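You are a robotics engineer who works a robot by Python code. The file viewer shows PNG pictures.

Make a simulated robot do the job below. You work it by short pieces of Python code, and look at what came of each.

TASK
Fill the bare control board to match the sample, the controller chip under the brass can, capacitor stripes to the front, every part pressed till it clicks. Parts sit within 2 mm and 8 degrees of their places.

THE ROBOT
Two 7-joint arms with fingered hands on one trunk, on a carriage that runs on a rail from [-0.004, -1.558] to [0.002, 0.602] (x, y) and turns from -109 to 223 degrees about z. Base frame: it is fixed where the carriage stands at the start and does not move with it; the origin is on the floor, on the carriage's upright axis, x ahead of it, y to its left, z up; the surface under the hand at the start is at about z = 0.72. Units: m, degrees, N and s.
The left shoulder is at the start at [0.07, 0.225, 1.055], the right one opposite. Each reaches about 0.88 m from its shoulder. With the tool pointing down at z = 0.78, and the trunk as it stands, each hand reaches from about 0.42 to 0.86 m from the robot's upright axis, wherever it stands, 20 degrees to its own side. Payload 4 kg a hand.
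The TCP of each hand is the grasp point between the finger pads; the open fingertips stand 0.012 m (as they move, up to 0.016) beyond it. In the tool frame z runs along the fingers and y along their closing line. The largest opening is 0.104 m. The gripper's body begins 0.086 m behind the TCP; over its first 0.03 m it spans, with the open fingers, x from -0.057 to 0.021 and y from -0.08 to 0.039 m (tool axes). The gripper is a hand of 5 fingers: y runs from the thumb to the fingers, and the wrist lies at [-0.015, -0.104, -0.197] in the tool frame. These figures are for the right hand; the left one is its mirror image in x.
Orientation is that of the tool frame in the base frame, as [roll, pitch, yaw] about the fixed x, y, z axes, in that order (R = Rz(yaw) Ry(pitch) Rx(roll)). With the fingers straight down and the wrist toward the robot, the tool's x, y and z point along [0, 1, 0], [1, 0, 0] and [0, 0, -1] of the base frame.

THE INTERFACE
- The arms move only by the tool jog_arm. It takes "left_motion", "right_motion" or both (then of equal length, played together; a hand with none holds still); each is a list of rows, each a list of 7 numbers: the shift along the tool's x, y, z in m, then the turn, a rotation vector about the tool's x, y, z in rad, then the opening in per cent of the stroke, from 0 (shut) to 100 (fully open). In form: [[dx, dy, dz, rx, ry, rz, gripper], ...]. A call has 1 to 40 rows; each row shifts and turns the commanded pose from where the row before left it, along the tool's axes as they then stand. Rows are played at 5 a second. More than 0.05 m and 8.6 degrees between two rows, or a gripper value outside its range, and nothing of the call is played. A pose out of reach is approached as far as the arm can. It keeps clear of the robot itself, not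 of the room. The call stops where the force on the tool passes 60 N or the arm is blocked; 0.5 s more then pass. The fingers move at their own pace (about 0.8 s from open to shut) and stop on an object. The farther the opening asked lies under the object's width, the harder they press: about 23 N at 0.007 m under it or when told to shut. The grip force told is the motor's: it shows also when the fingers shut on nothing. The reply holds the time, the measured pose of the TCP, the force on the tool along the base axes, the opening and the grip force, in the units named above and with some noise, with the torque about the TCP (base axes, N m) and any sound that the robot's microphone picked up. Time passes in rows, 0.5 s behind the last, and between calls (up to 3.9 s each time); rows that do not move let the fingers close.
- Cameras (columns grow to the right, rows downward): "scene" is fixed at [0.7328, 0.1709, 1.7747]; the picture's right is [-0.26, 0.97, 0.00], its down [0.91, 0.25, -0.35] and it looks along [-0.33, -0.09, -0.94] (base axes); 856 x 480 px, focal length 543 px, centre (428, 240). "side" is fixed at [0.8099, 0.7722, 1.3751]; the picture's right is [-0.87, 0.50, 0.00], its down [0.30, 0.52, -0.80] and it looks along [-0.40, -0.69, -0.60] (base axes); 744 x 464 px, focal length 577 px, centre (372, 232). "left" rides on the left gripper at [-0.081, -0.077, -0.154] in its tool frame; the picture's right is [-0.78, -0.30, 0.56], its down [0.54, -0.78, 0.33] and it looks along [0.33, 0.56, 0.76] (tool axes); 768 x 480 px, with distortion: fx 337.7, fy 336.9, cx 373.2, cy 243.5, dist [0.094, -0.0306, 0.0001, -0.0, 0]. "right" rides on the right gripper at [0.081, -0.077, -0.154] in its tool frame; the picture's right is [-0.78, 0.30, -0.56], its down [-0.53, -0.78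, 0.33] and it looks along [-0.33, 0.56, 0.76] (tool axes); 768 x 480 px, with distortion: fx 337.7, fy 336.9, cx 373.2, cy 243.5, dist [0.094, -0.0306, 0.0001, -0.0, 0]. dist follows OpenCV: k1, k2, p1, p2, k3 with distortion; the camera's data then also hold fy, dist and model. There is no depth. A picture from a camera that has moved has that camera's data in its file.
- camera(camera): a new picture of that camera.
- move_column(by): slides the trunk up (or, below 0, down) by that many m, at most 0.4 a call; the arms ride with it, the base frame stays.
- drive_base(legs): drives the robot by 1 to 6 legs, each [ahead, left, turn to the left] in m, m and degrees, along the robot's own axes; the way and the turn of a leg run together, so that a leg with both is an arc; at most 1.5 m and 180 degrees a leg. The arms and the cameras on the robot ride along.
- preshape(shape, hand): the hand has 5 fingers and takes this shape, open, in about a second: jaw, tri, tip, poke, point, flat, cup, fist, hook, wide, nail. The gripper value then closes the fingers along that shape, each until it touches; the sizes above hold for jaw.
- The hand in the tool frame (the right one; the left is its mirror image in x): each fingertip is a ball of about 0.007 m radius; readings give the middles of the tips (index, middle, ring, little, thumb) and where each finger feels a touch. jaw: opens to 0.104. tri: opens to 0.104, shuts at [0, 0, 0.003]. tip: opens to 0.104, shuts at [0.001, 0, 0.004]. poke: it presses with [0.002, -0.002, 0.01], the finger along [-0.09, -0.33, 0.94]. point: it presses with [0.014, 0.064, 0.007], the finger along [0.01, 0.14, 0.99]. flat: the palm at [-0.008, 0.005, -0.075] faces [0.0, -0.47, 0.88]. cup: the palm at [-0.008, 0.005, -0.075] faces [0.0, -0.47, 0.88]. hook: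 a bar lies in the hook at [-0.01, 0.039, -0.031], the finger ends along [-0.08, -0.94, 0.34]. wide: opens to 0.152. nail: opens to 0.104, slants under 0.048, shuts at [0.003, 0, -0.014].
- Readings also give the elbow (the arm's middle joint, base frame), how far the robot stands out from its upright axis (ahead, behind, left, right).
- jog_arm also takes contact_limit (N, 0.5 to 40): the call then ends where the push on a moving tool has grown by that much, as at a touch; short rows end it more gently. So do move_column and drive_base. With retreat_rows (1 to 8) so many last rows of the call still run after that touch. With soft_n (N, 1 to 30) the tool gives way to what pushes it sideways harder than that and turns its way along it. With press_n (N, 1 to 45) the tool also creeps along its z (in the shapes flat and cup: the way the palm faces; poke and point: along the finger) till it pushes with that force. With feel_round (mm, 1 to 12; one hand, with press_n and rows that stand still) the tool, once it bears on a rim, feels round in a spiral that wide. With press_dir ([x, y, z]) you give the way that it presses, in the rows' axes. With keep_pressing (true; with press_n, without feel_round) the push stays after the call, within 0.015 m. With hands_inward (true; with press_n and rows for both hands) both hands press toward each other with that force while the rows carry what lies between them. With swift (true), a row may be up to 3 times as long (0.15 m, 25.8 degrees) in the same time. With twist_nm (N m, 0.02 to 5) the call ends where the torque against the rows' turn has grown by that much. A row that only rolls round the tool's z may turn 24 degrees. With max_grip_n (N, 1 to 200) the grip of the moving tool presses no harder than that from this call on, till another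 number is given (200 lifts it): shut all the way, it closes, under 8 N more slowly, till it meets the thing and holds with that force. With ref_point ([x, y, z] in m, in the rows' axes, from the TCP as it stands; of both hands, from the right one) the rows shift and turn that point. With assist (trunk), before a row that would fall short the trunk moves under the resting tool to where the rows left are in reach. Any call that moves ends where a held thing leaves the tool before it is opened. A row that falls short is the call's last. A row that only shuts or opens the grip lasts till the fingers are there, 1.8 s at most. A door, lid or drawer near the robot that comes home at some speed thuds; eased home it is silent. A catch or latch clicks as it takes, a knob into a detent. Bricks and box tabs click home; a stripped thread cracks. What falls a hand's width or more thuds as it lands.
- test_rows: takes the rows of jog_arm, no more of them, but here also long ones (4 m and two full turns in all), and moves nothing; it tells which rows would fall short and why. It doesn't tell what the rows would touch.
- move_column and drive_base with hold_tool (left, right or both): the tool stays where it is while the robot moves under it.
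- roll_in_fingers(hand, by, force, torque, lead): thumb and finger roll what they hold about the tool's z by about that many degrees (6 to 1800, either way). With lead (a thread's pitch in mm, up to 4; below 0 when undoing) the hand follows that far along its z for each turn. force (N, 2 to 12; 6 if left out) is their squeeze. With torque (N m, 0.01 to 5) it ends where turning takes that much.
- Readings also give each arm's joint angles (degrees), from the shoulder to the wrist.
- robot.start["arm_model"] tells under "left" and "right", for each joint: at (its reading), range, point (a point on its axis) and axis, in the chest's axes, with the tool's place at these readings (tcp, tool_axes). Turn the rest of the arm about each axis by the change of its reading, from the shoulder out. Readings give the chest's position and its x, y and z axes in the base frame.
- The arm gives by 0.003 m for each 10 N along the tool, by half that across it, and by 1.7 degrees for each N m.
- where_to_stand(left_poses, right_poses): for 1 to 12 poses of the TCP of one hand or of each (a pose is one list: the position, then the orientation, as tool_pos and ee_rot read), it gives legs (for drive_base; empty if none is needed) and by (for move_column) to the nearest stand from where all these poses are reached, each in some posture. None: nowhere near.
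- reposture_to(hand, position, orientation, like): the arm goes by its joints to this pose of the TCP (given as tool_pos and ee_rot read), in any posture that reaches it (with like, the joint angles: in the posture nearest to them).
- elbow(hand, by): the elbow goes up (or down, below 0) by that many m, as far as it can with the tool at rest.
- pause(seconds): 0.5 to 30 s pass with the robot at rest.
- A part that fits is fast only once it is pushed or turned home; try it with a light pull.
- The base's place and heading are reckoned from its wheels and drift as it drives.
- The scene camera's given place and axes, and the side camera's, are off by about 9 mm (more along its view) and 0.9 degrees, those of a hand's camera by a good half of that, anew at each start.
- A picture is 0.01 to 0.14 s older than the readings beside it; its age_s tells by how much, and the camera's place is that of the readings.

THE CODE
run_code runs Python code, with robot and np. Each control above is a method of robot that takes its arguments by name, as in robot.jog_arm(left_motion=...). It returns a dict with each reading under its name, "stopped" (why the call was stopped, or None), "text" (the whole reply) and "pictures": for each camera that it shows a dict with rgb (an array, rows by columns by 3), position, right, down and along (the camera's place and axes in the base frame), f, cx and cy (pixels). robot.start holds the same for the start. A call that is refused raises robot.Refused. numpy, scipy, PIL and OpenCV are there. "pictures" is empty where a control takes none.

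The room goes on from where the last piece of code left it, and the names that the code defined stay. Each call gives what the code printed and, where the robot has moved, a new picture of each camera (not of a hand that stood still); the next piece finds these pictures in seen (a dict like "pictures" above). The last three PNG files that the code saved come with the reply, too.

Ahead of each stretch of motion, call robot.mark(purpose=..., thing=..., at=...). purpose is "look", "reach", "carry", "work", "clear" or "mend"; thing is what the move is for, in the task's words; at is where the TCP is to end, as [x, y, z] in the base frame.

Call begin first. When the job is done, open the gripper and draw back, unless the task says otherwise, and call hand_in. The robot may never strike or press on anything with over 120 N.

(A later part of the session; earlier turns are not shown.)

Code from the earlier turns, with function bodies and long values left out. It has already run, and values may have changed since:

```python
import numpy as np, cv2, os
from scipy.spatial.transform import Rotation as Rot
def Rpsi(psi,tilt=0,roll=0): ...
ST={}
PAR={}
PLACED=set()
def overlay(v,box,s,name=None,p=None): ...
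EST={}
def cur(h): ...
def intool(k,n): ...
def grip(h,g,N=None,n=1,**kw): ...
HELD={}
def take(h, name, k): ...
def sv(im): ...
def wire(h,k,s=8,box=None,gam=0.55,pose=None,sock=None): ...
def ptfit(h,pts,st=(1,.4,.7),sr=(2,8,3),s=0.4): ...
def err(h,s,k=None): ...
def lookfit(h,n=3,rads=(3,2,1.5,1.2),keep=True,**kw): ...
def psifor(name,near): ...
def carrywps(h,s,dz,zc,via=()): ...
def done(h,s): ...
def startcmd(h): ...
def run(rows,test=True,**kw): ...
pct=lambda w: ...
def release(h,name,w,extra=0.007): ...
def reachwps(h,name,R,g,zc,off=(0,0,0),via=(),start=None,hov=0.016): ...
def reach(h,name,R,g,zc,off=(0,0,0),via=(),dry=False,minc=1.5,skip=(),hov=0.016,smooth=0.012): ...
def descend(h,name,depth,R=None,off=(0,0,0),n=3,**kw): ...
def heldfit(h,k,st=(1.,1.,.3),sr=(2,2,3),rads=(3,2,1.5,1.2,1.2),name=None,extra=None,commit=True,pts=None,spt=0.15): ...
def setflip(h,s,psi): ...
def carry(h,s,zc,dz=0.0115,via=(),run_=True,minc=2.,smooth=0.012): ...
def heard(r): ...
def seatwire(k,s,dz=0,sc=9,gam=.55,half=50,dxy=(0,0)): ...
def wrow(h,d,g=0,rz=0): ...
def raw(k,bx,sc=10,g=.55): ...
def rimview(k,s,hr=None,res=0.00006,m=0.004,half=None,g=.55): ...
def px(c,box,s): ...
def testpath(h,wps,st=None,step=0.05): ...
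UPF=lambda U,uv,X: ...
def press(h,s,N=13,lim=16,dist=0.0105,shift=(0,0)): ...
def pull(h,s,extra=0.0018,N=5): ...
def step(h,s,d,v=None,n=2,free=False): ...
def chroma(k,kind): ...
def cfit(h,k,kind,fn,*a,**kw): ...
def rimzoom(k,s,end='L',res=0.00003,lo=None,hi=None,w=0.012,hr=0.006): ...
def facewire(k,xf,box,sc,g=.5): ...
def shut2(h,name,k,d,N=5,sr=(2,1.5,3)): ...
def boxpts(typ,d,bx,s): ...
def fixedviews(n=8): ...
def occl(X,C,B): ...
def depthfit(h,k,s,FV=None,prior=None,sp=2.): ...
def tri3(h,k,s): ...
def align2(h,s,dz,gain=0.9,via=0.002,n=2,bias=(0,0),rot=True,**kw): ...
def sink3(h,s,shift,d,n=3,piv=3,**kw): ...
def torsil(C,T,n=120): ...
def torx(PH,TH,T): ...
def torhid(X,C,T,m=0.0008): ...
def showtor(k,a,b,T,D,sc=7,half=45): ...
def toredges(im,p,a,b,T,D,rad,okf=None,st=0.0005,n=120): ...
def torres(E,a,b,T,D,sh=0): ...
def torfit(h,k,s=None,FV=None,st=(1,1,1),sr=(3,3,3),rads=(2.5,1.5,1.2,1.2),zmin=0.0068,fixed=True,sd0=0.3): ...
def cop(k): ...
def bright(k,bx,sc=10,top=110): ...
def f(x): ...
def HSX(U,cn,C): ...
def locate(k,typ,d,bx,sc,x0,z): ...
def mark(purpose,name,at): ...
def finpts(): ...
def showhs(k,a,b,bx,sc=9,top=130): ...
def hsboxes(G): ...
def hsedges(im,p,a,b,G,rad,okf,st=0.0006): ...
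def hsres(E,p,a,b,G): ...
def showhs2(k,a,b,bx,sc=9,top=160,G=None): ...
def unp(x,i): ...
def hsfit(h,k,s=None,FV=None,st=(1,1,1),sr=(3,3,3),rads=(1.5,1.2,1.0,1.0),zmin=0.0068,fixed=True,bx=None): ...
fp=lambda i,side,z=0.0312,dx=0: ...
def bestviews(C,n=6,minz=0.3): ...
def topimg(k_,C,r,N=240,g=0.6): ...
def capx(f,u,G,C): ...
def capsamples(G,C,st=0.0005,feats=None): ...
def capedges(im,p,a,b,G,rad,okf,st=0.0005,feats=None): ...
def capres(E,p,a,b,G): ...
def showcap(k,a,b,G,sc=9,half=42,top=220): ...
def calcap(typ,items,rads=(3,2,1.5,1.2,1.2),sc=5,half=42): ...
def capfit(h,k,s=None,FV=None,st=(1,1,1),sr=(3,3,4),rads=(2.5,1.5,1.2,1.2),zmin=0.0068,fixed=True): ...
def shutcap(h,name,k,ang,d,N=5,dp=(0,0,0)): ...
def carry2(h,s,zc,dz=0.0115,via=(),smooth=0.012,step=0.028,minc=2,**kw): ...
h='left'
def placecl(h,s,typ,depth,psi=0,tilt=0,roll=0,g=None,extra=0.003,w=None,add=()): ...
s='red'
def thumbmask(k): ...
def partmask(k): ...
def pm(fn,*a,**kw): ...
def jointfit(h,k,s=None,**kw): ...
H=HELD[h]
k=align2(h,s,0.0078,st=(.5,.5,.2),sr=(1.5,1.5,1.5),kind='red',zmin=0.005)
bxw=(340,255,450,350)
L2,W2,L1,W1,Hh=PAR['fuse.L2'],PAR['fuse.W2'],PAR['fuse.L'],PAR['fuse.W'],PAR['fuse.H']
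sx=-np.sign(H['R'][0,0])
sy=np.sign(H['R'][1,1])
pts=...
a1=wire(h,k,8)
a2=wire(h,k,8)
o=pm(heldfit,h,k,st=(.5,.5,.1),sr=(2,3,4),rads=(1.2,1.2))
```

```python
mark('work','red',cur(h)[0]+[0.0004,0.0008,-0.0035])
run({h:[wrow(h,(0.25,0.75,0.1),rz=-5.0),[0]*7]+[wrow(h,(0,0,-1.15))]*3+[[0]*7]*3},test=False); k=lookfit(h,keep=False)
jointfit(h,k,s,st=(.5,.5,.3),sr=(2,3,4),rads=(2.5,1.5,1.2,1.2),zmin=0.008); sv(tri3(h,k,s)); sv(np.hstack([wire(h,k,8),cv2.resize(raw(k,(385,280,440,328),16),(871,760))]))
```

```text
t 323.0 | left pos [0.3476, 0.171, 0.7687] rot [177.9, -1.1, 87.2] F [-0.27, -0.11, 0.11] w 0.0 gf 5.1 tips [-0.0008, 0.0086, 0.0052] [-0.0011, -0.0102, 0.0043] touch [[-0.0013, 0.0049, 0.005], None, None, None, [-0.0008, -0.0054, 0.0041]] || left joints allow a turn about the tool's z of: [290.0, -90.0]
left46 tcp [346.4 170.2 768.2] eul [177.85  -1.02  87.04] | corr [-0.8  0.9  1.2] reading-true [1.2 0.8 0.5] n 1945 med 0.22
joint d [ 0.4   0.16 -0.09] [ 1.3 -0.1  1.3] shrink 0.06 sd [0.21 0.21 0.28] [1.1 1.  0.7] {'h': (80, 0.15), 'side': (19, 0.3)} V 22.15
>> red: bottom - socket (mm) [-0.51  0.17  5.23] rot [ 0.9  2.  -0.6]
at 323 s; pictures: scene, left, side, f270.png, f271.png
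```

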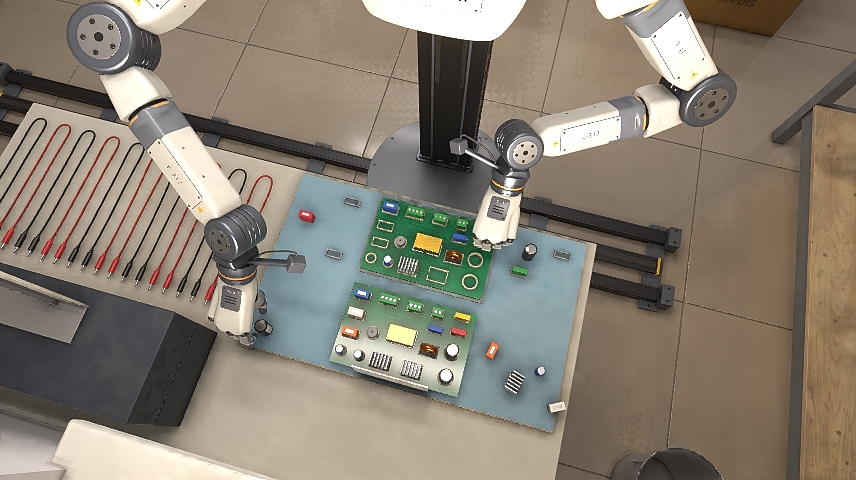

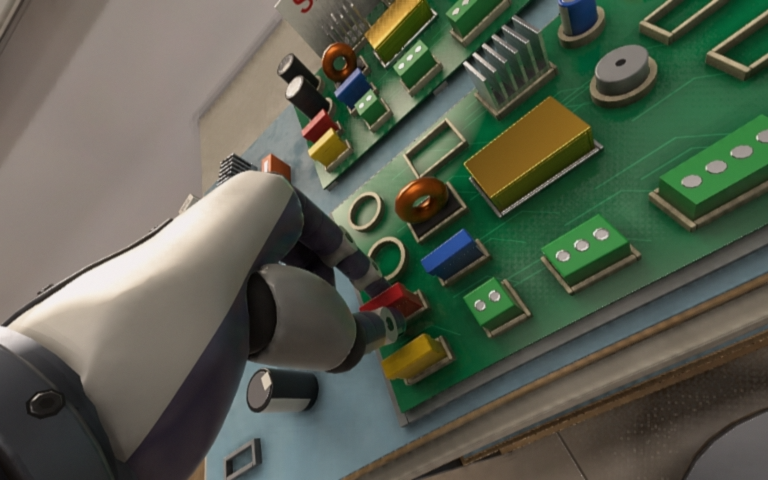

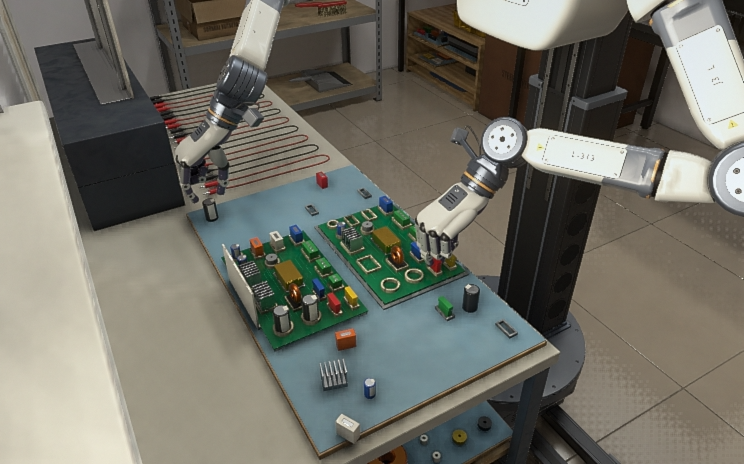

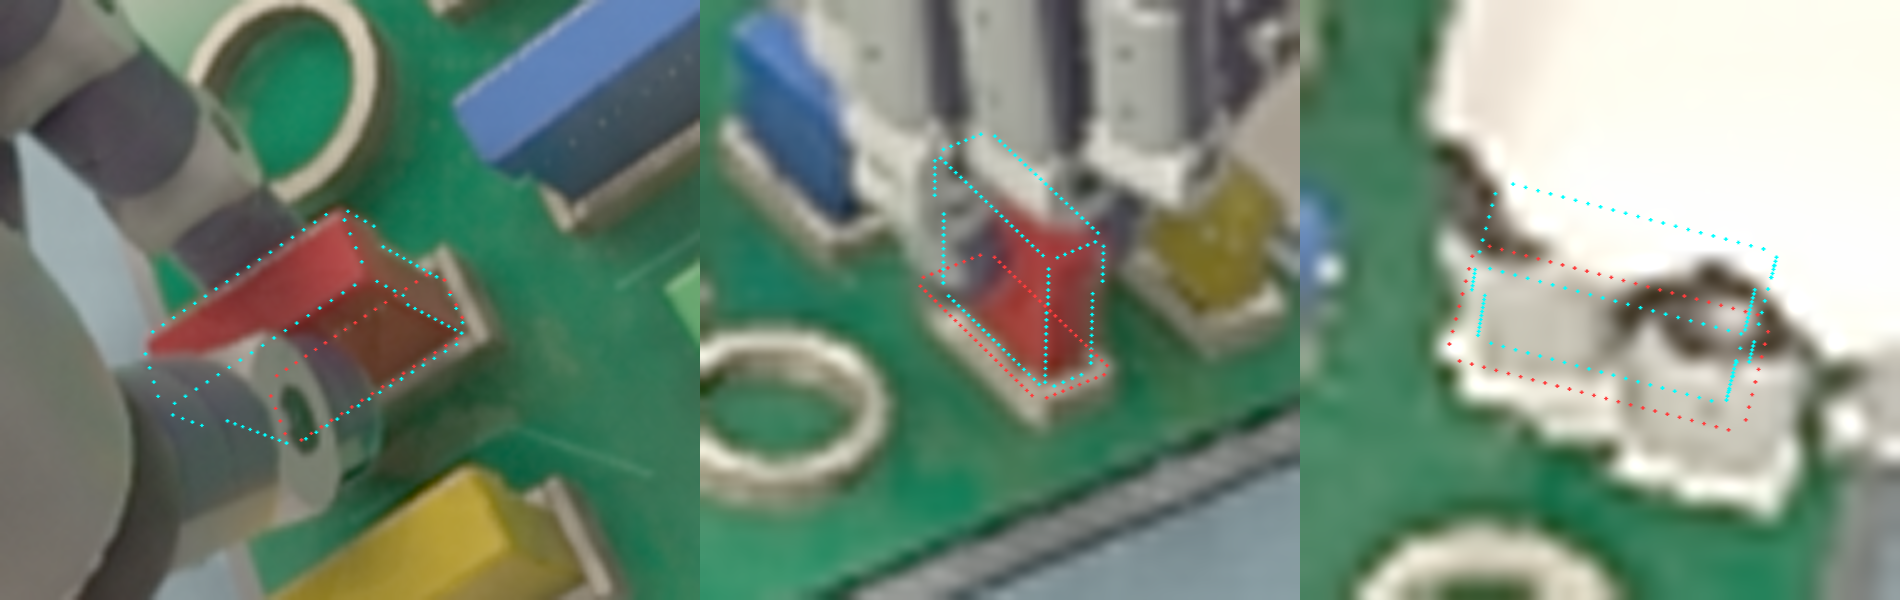

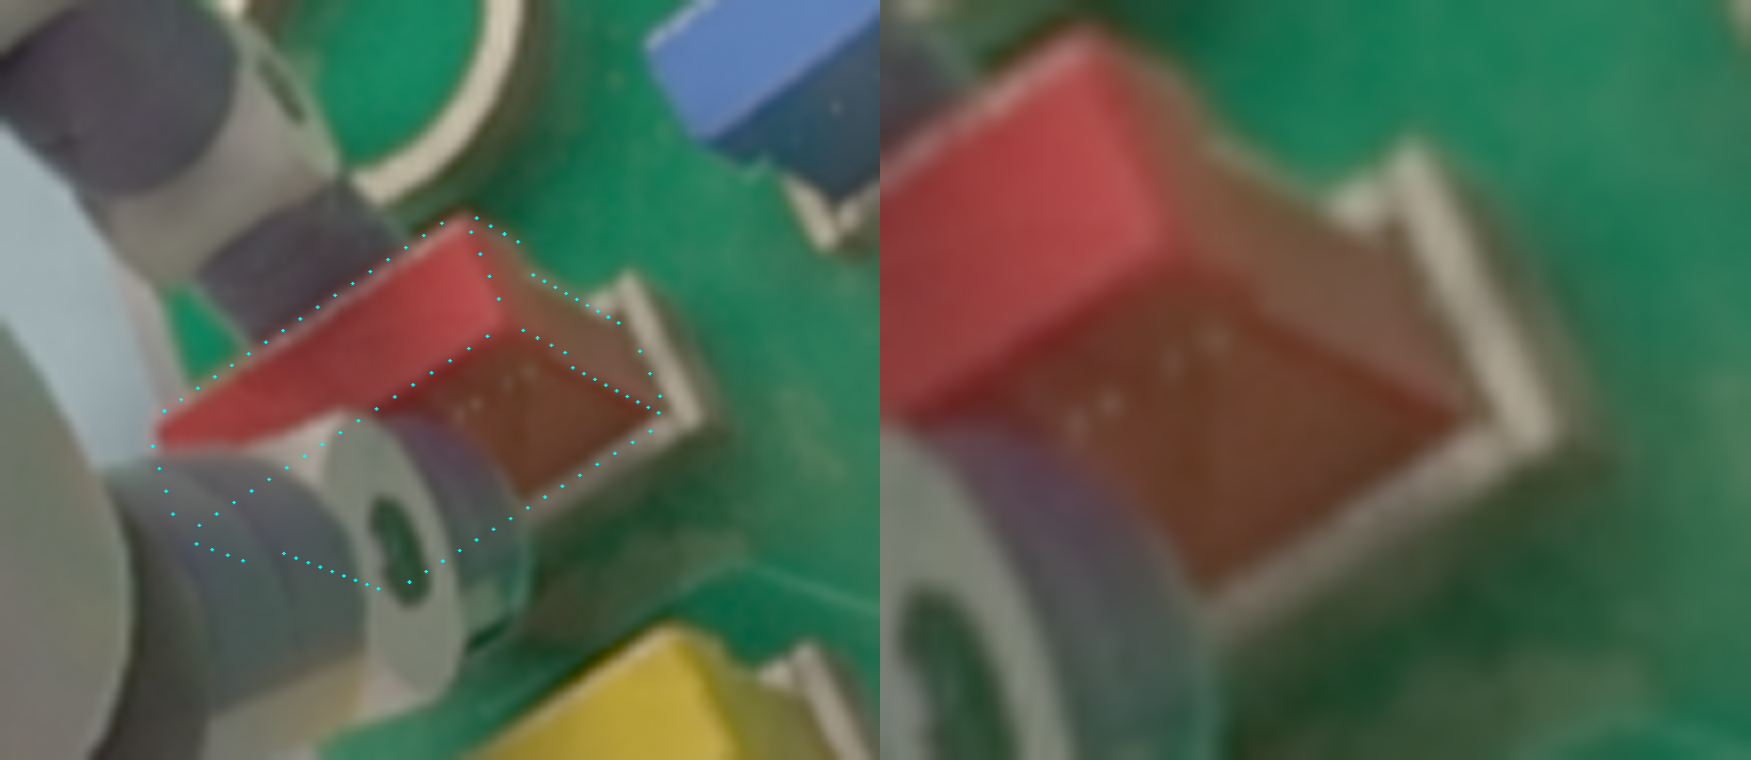

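```python
print(ST['t'], h, s, HELD.keys(), sorted(PLACED), EST)
print(ST['left_tool_pos'],ST['left_ft_force'],ST['left_grasp_force']); err(h,s)
```

```text
323.0 left red dict_keys(['left']) ['bluef', 'bluer', 'buz', 'can', 'chip', 'hs2', 'sc1', 't2', 't3', 't4', 'tor', 'yellow'] {'left': 'left46', 'right': 'right97'}
[0.3476, 0.171, 0.7687] [0.4, 1.0, -0.7] 5.1
>> red: bottom - socket (mm) [-0.51  0.17  5.23] rot [ 0.9  2.  -0.6]
at 323 s; pictures: none, as the robot has not moved
```

```python
k=sink3(h,s,(0.2,0),2.2,n=2,st=(.4,.4,.3),sr=(1.5,3,2))
```

```text
t 324.3 | left pos [0.3457, 0.1707, 0.7652] rot [177.9, -1.0, 87.1] F [-0.46, 0.13, 0.37] w 0.0 gf 5.0 tips [-0.0008, 0.0086, 0.0052] [-0.0011, -0.0102, 0.0043] touch [[-0.0007, 0.0058, 0.0052], None, None, None, [-0.0006, -0.0054, 0.0037]] || left joints allow a turn about the tool's z of: [290.0, -90.0]
left47 tcp [346.3 170.2 765.8] eul [177.84  -1.04  87.05] | corr [ 0.7 -0.1  0.6] reading-true [-0.6  0.5 -0.6] n 1944 med 0.22
joint d [ 0.01  0.07 -0.02] [0.1 0.4 0.2] shrink 0.06 sd [0.19 0.19 0.27] [1.  0.9 0.7] {'h': (75, 0.15), 'side': (17, 0.38)} V 22.12
>> red: bottom - socket (mm) [-0.58  0.27  2.85] rot [ 1.4  2.1 -0.7]
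at 324 s; pictures: scene, side, f272.png
```

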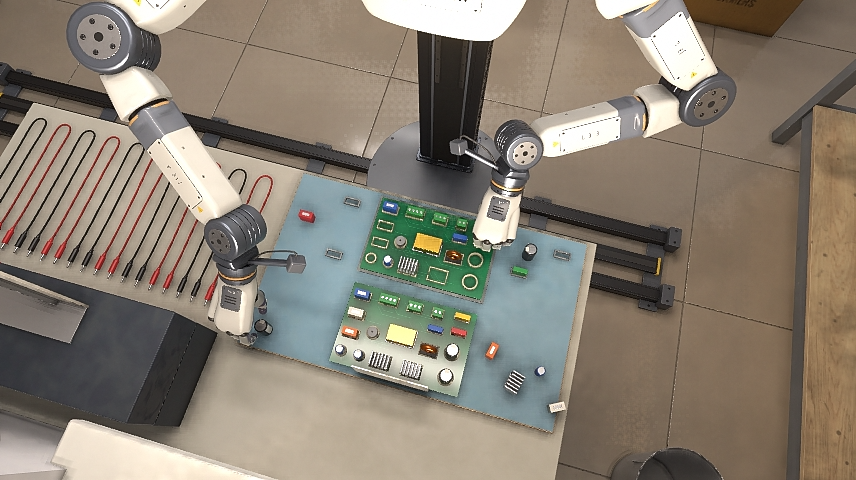

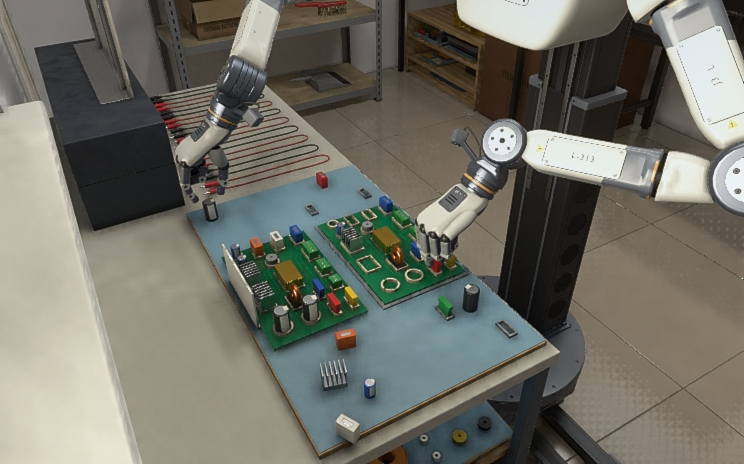

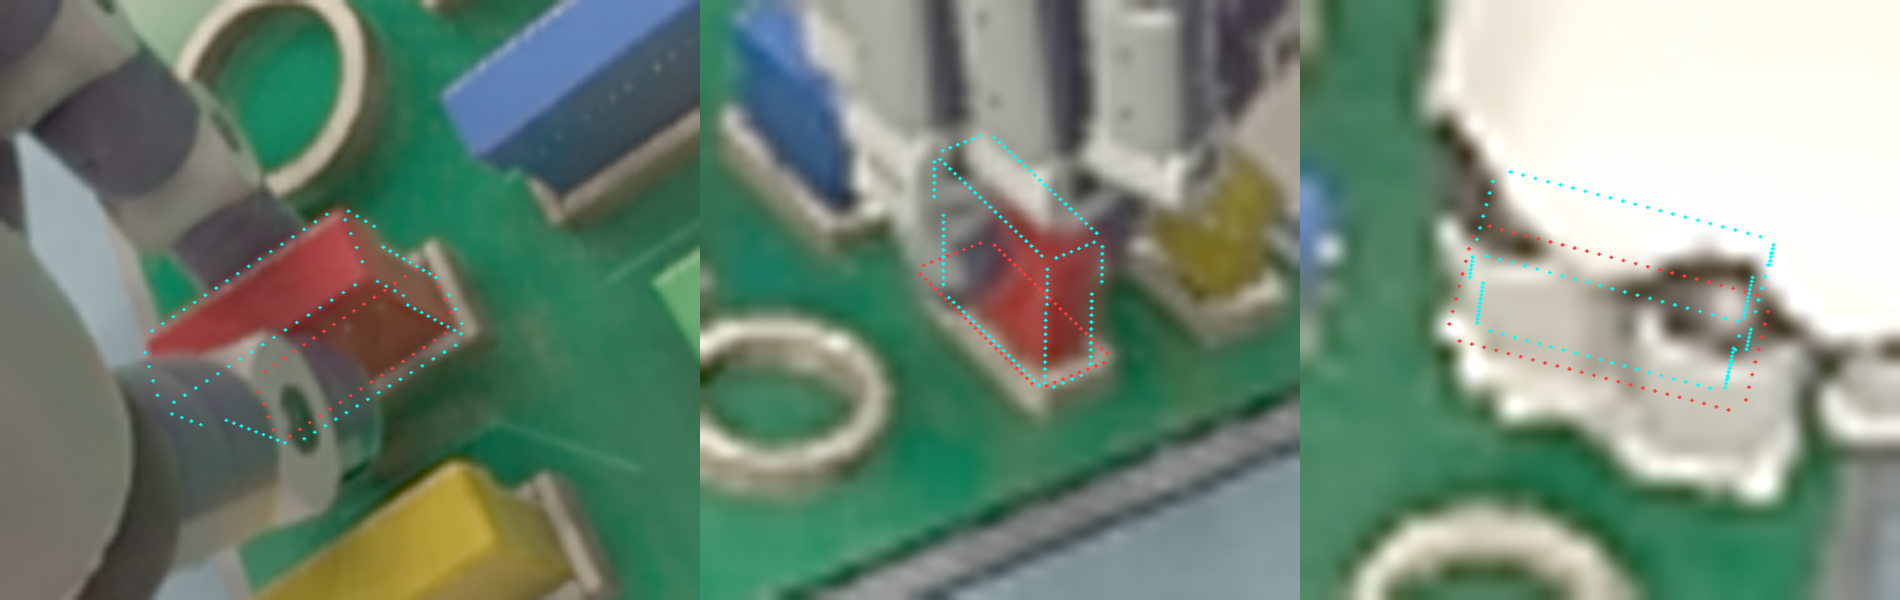

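```python
r=press(h,s,N=11,dist=0.008,lim=14,shift=(0.3,0)); ok=heard(r)
if ok: pull(h,s,extra=0.0012)
k=lookfit(h,keep=False); sv(seatwire(k,s,0.0,sc=7,half=55)); print(ok)
```

```text
t 326.2 | left pos [0.3484, 0.1728, 0.7598] rot [177.6, -1.1, 87.4] F [-0.6, 4.7, 7.4] w 0.0 gf 11.1 tips [-0.0085, 0.0064, 0.0051] [-0.0033, -0.0114, 0.0038] touch [[-0.0088, 0.0028, 0.0024], None, None, None, [-0.0038, -0.0066, 0.0029]] || left joints allow a turn about the tool's z of: [290.0, -100.0] || heard: snap
t 327.7 | left pos [0.3463, 0.1712, 0.7608] rot [177.9, -1.2, 87.0] F [-0.88, -1.64, 0.16] w 0.0 gf 5.1 tips [-0.0003, 0.008, 0.0051] [-0.0007, -0.0096, 0.0042] touch [[-0.0009, 0.0038, 0.0028], None, None, None, [-0.0013, -0.0053, 0.0025]] || left joints allow a turn about the tool's z of: [290.0, -100.0]
left48 tcp [346.4 169.8 761.2] eul [177.82  -1.03  87.07] | corr [ 0.8 -0.8  1.1] reading-true [-0.1  1.4 -0.4] n 1932 med 0.23
['heard: snap']
at 328 s; pictures: scene, left, side, f273.png
```

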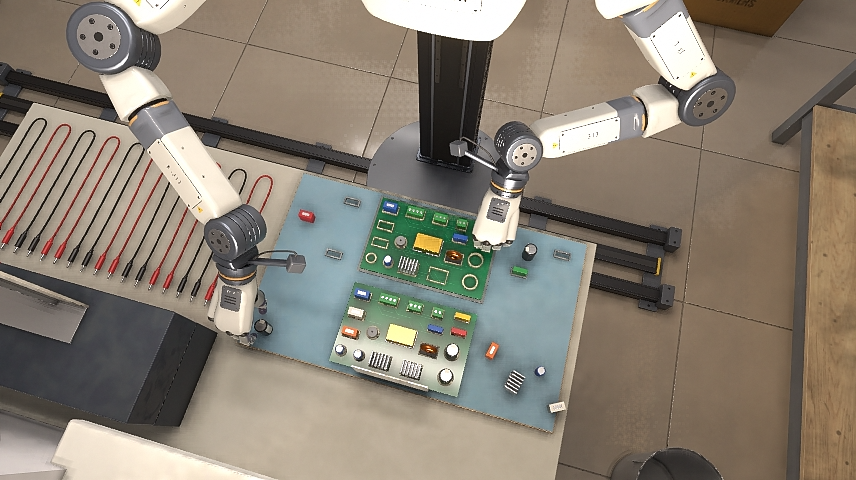

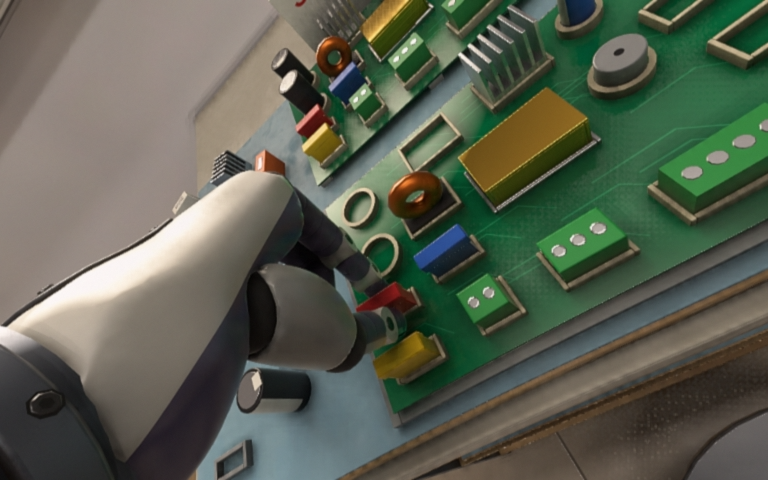

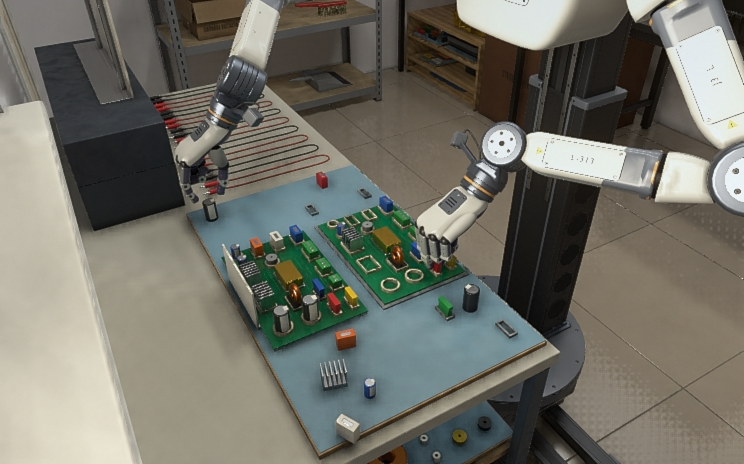

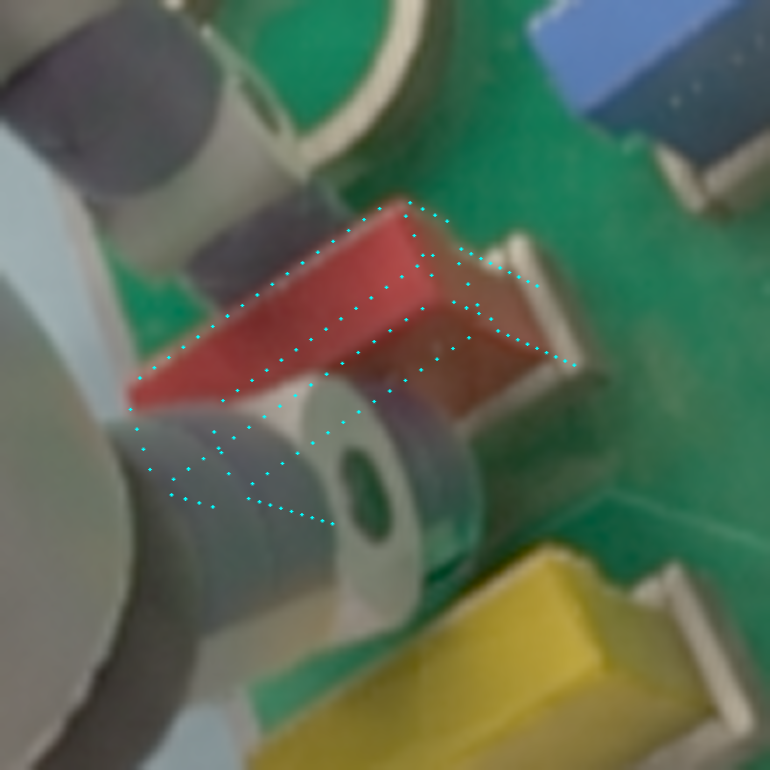

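```python
done(h,'red'); release(h,'red',0.0075,0.002)
R=Rpsi(psifor('white',20)); print(psifor('white',20))
w=reachwps(h,'white',R,pct(0.026),0.80,start=startcmd(h)); testpath(h,w,startcmd(h))
k=reach(h,'white',R,pct(0.026),0.80,skip=['B_red','B_yellow'])
```

```text
t 329.4 | left pos [0.3464, 0.1713, 0.761] rot [177.7, -1.2, 87.1] F [-0.14, -0.53, 0.07] w 0.0099 gf 0.0 tips [-0.001, 0.0117, 0.0041] [0.0001, -0.0123, 0.0034] touch [None, None, None, None, [-0.0012, -0.0246, -0.0054]] || left joints allow a turn about the tool's z of: [290.0, -100.0]
27.660124333221177
every row is in reach
left fingertips at the last pose, as now bent (base frame): [[0.632, 0.378, 0.769], [0.615, 0.379, 0.824], [0.604, 0.393, 0.832], [0.598, 0.403, 0.838], [0.609, 0.368, 0.77]]
clearance left [(10.5, 'P_white', (50, 0)), (15.4, 'mat', (0, 6)), (18.4, 'B_tor.ring', (0, 4))]
t 333.0 | left pos [0.6199, 0.374, 0.7725] rot [-179.4, -0.4, 117.6] F [1.2, 0.3, -0.4] w 0.0236 gf 0.1 tips [0.0008, 0.0187, 0.0043] [0.0, -0.0207, 0.0028] touch None || left joints allow a turn about the tool's z of: [100.0, -100.0]
left49 tcp [619.9 373.2 773.7] eul [-179.54   -0.32  117.49] | corr [-0.6  0.   0.2] reading-true [-0.   0.8 -1.2] n 245 med 0.29
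top in tool (array([-0.3,  1.2, 14.5]), np.float64(-180.2))
at 333 s; pictures: scene, left, side, f274.png
```

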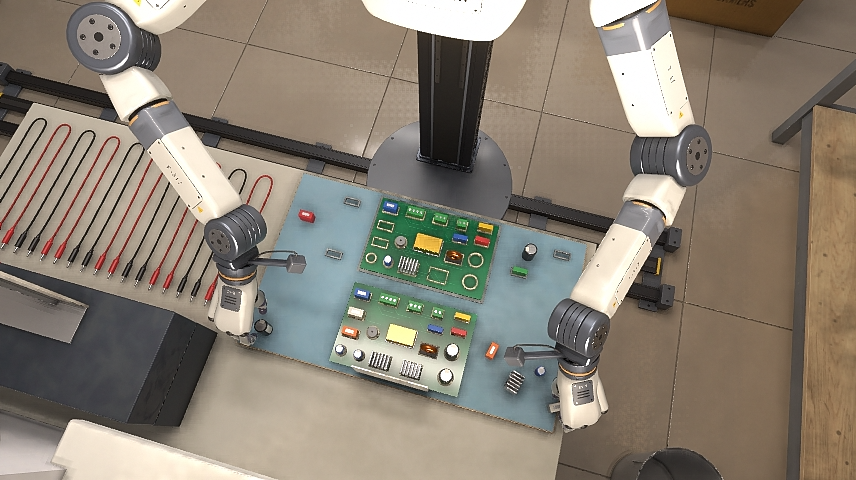

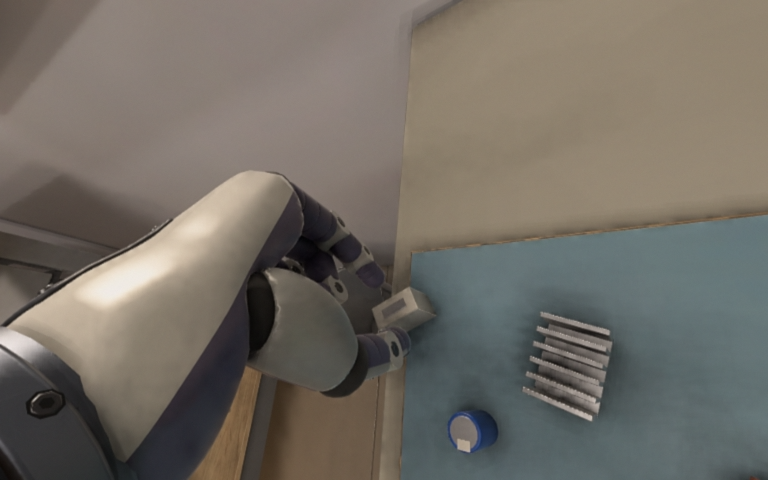

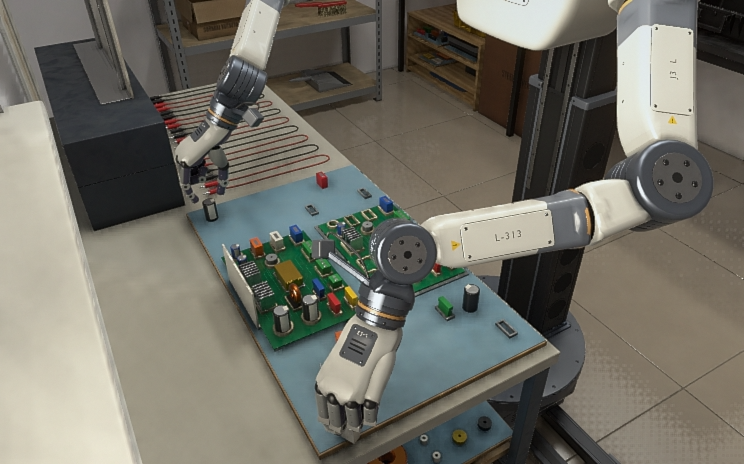

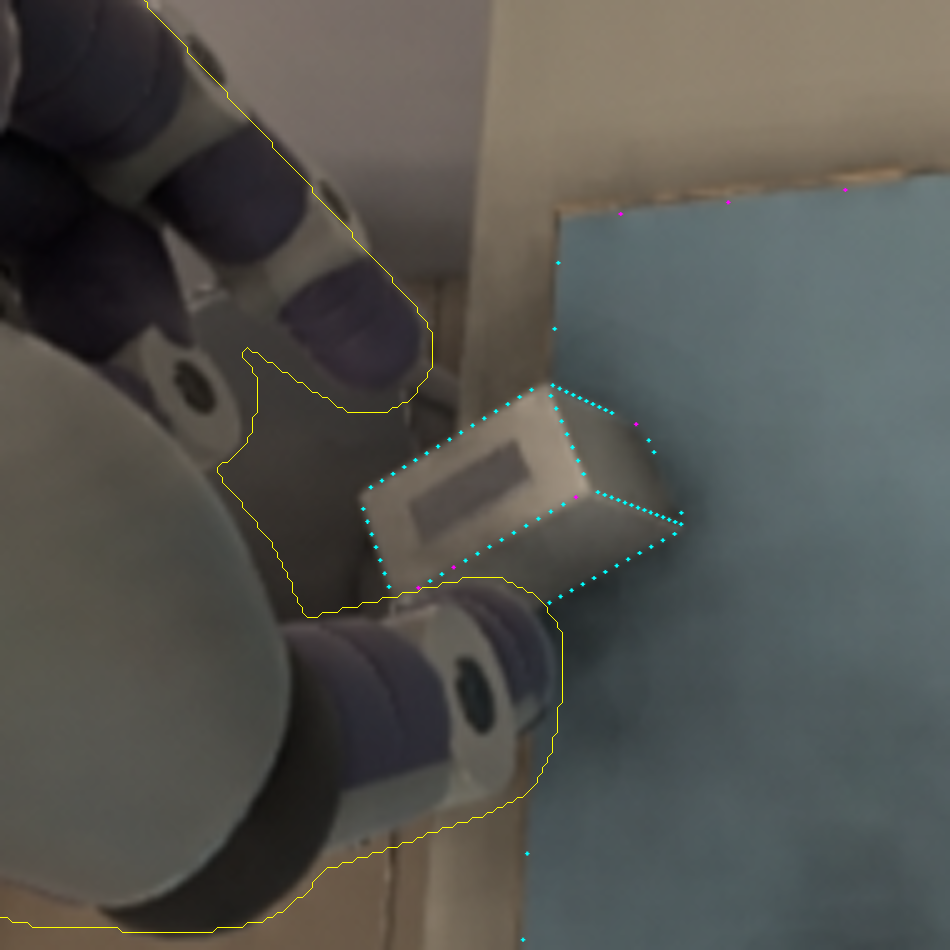

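```python
descend(h,'white',0.008,off=(0.0004,0.0002,0),contact_limit=2)
k=lookfit(h); print(intool(k,'P_white')); sv(overlay(k,(340,255,450,355),8))
```

```text
clearance left [(9.2, 'mat', (50, 6)), (26.4, 'P_scL', (50, 8)), (47.0, 'P_hsL', (50, 8))]
t 334.2 | left pos [0.622, 0.374, 0.7527] rot [-179.9, 0.2, 117.5] F [0.8, 0.4, 0.6] w 0.0236 gf 0.0 tips [0.0008, 0.0187, 0.0043] [0.0, -0.0207, 0.0028] touch None || left joints allow a turn about the tool's z of: [100.0, -90.0]
left50 tcp [621.9 373.6 754.4] eul [-179.86    0.25  117.52] | corr [-0.4 -0.4 -0.5] reading-true [ 0.1  0.4 -1.7] n 246 med 0.35
(array([ 0.3, -0.8, -4.8]), np.float64(-180.2))
at 334 s; pictures: scene, left, side, f275.png
```

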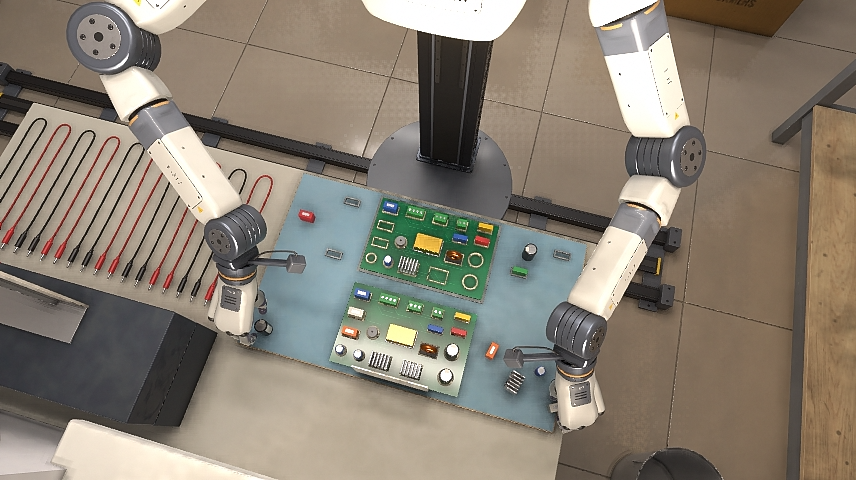

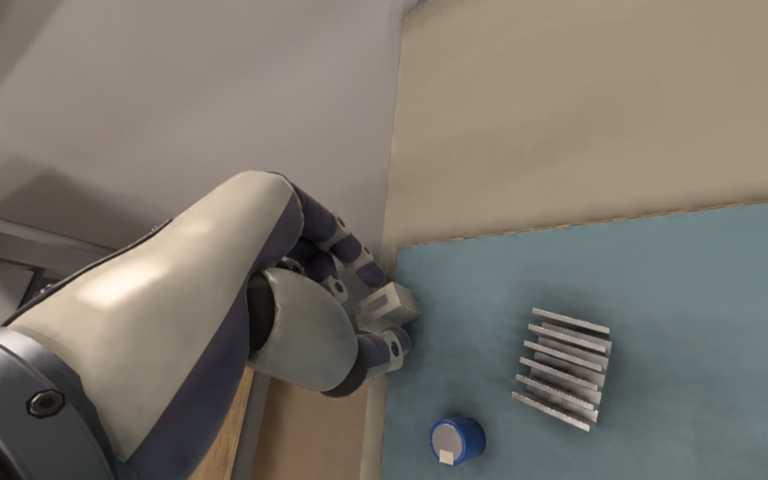

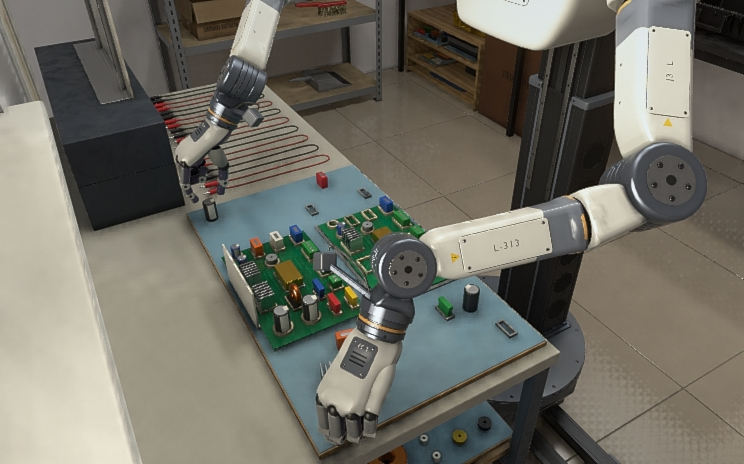

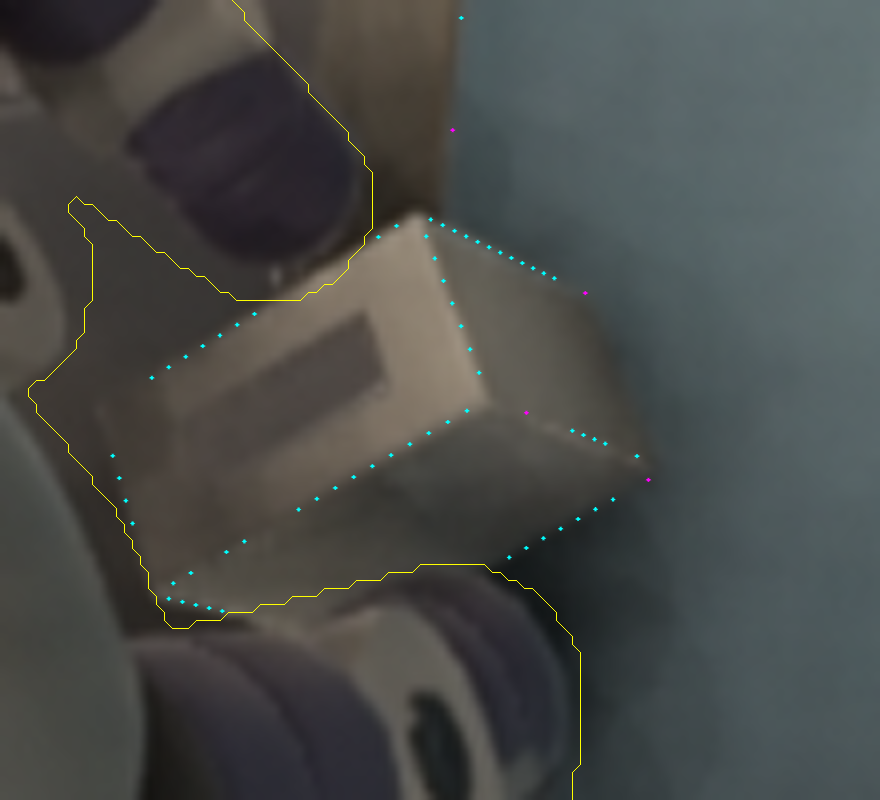

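```python
def shut3(h,name,k,N=5,sr=(3,1.5,4)):
    take(h,name,k); grip(h,0,N); k=lookfit(h,keep=False); o=pm(heldfit,h,k,st=(1,1.5,.2),sr=sr,rads=(3,2.5,1.5,1.2,1.2)); sv(np.hstack([o[:760],wire(h,k,8)])); return k
k=shut3(h,'white',k,6.5); s='white'; setflip(h,s,0); carry(h,s,0.806,run_=False); testpath(h,carrywps(h,s,0.012,0.806))
```

```text
held white bottom [ 0.42 -0.72 21.05] turned since grasp (part axes) [0. 0. 0.]
t 335.5 | left pos [0.6227, 0.3742, 0.7549] rot [-179.9, 0.2, 117.5] F [-0.25, -0.04, -0.05] w 0.0116 gf 6.3 tips [-0.0008, 0.0121, 0.0045] [-0.0002, -0.0123, 0.0025] touch [[-0.0013, 0.0081, 0.0029], None, None, None, [-0.0004, -0.0064, 0.0027]] || left joints allow a turn about the tool's z of: [100.0, -90.0]
left51 tcp [622.  373.7 755.1] eul [-179.92    0.25  117.52] | corr [-0.3 -0.3 -0.4] reading-true [ 0.7  0.5 -0.2] n 177 med 0.42
heldfit d [-0.11  1.27 -0.01] [-2.1 -0.8  1. ] sd [0.18 0.32 0.2 ] [0.8 0.6 1. ] n 75 med 0.38
held white bottom [ 0.08  1.2  21.05] turned since grasp (part axes) [-2.1  0.8 -1. ]
flip 0 psi at socket 1.0
clearance left [(10.2, 'B_hs2', (35, 28)), (10.3, 'B_bluer', (48, 6)), (13.2, 'P_hsL', (8, 29))]
NOT RUN
every row is in reach
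left fingertips at the last pose, as now bent (base frame): [[0.374, -0.03, 0.767], [0.361, -0.021, 0.822], [0.357, -0.005, 0.832], [0.356, 0.006, 0.837], [0.35, -0.03, 0.768]]
at 335 s; pictures: scene, left, side, f276.png
```

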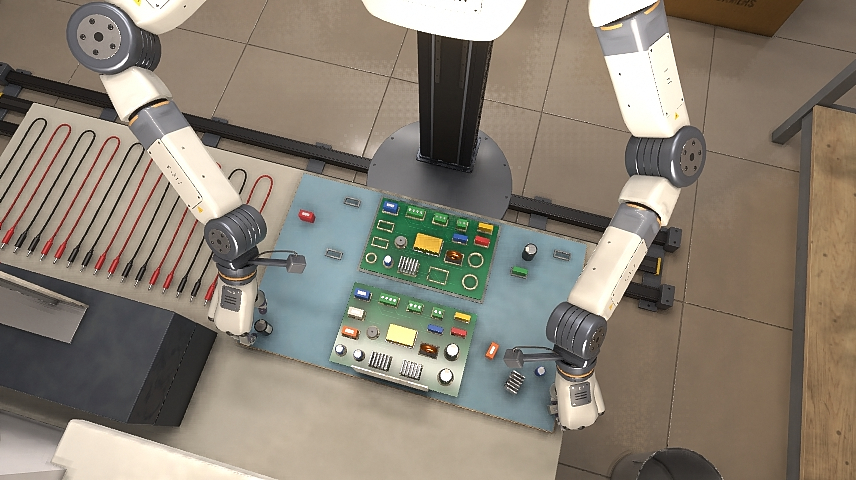

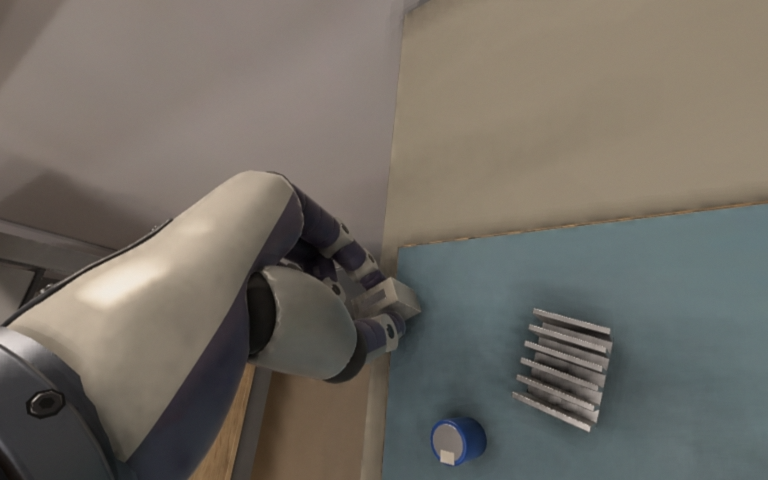

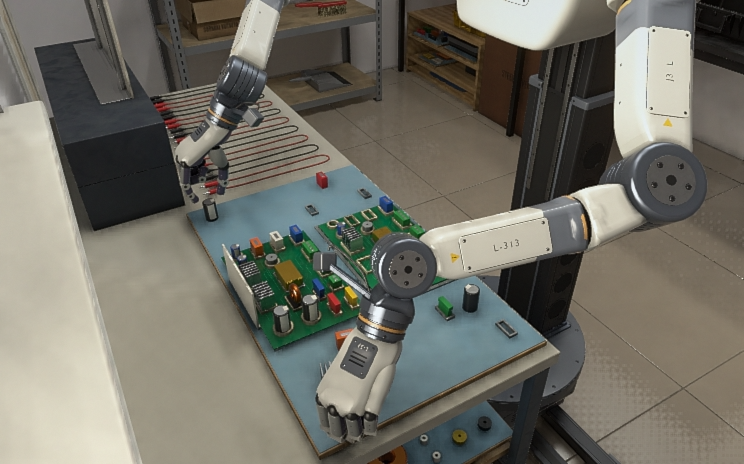

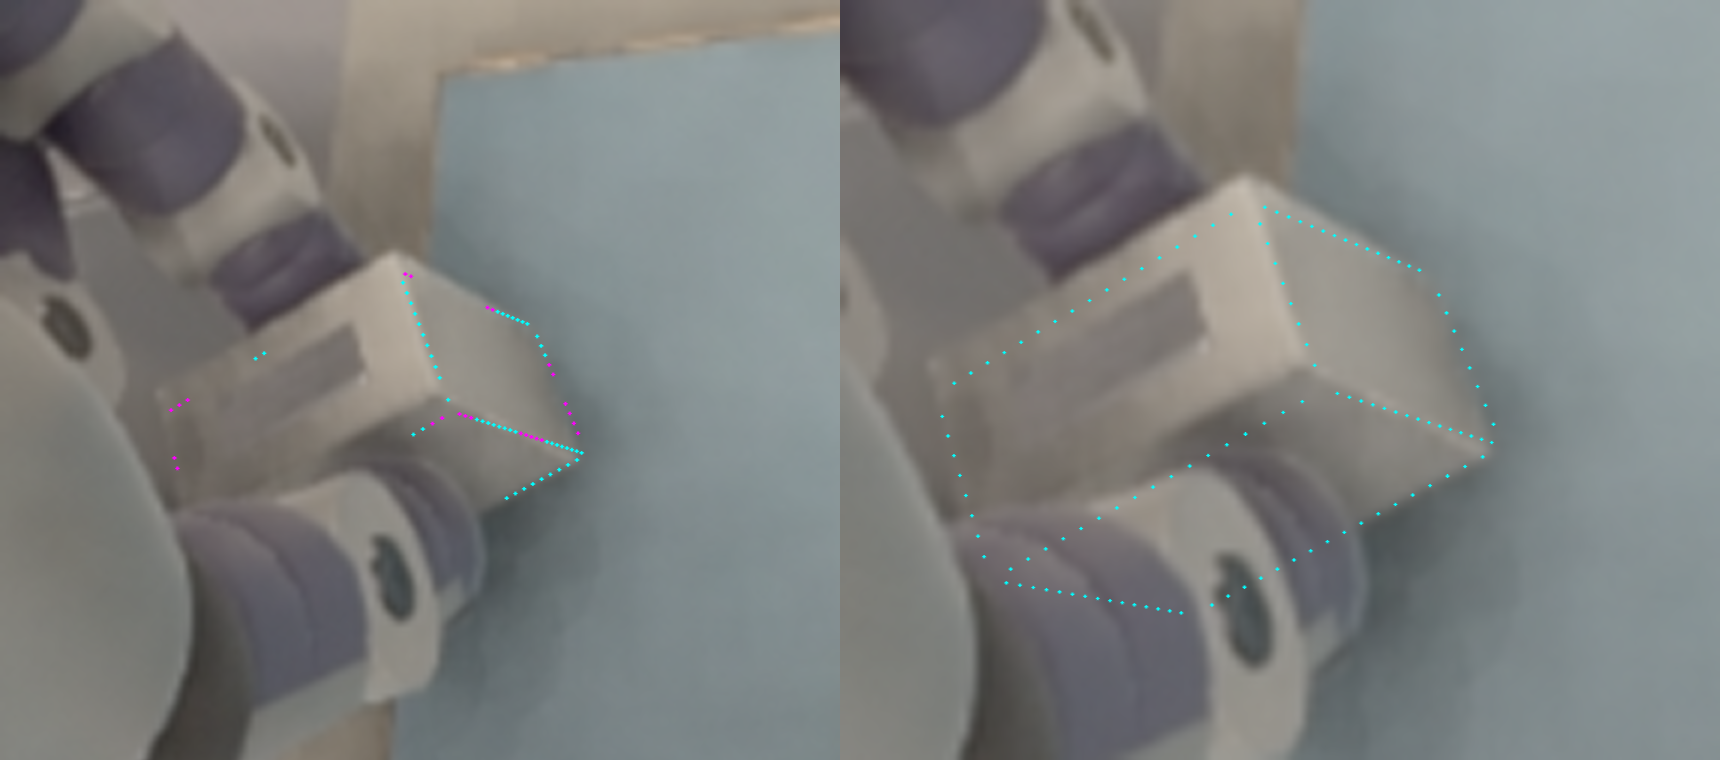

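```python
def seed(h,typ,d,bx,sc,**kw):
    H=HELD[h]; sx=(-1 if h=='left' else 1)*np.sign(H['R'][0,0]); sy=np.sign(H['R'][1,1])   # keys: (camera-side end, index side, top)
    ptfit(h,boxpts(typ,{(a*sx,b*sy,c):q for (a,b,c),q in d.items()},bx,sc),**kw)
seed(h,'relay',{(1,1,1):(405,172),(1,-1,1):(465,368),(-1,1,1):(88,358),(1,1,0):(583,270),(1,-1,0):(655,450)},bxw,8,st=(1,2,.3),sr=(8,3,4))
o=pm(heldfit,h,k,st=(.5,.5,.2),sr=(2,2,2),rads=(1.5,1.2,1.2)); sv(wire(h,k,8))
k=carry2(h,s,0.806,dz=0.012,step=0.026,st=(1,1,.7))
```

```text
res [ 0.1  0.8  0.  -0.5 -0.1  0.1  0.7  0.4 -0.7 -0.7] [ 0.25  1.87 -0.14]
held white bottom [ 0.52  2.03 20.95] turned since grasp (part axes) [ 1.3  0.2 -2.9]
heldfit d [-0.2  -0.06 -0.02] [1.8 0.  0.2] sd [0.12 0.13 0.19] [0.4 0.5 0.7] n 126 med 0.24
held white bottom [ 0.32  1.42 20.98] turned since grasp (part axes) [ 3.1  0.2 -3.1]
clearance left [(8.4, 'B_bluer', (48, 6)), (10.3, 'B_hs2', (35, 27)), (13.3, 'P_hsL', (9, 27))]
end eul [177.    0.2  93.1]
t 340.4 | left pos [0.3579, -0.0287, 0.7706] rot [176.9, -0.1, 93.1] F [0.08, -0.16, -0.59] w 0.0119 gf 6.8 tips [-0.0006, 0.0124, 0.0028] [-0.0003, -0.0115, 0.0028] touch [[-0.0009, 0.0078, 0.0032], None, None, None, [-0.0015, -0.0061, 0.0032]] || left joints allow a turn about the tool's z of: [280.0, -50.0]
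left52 tcp [359.3 -28.4 770.8] eul [ 1.7698e+02 -1.3000e-01  9.3100e+01] | corr [ 1.3 -0.2 -0.2] reading-true [-1.4 -0.3 -0.2] n 1250 med 0.25
joint d [0.13 0.57 0.9 ] [ 0.1 -0.3 -1.4] shrink -0.2 sd [0.17 0.16 0.33] [0.4 0.4 0.4] {'h': (124, 0.19), 'scene': (3, 0.22), 'side': (51, 0.47)} V 21.75
>> white: bottom - socket (mm) [0.05 1.41 8.31] rot [-0.1  0.1  1.4]
at 340 s; pictures: scene, left, side, f277.png, f278.png
```

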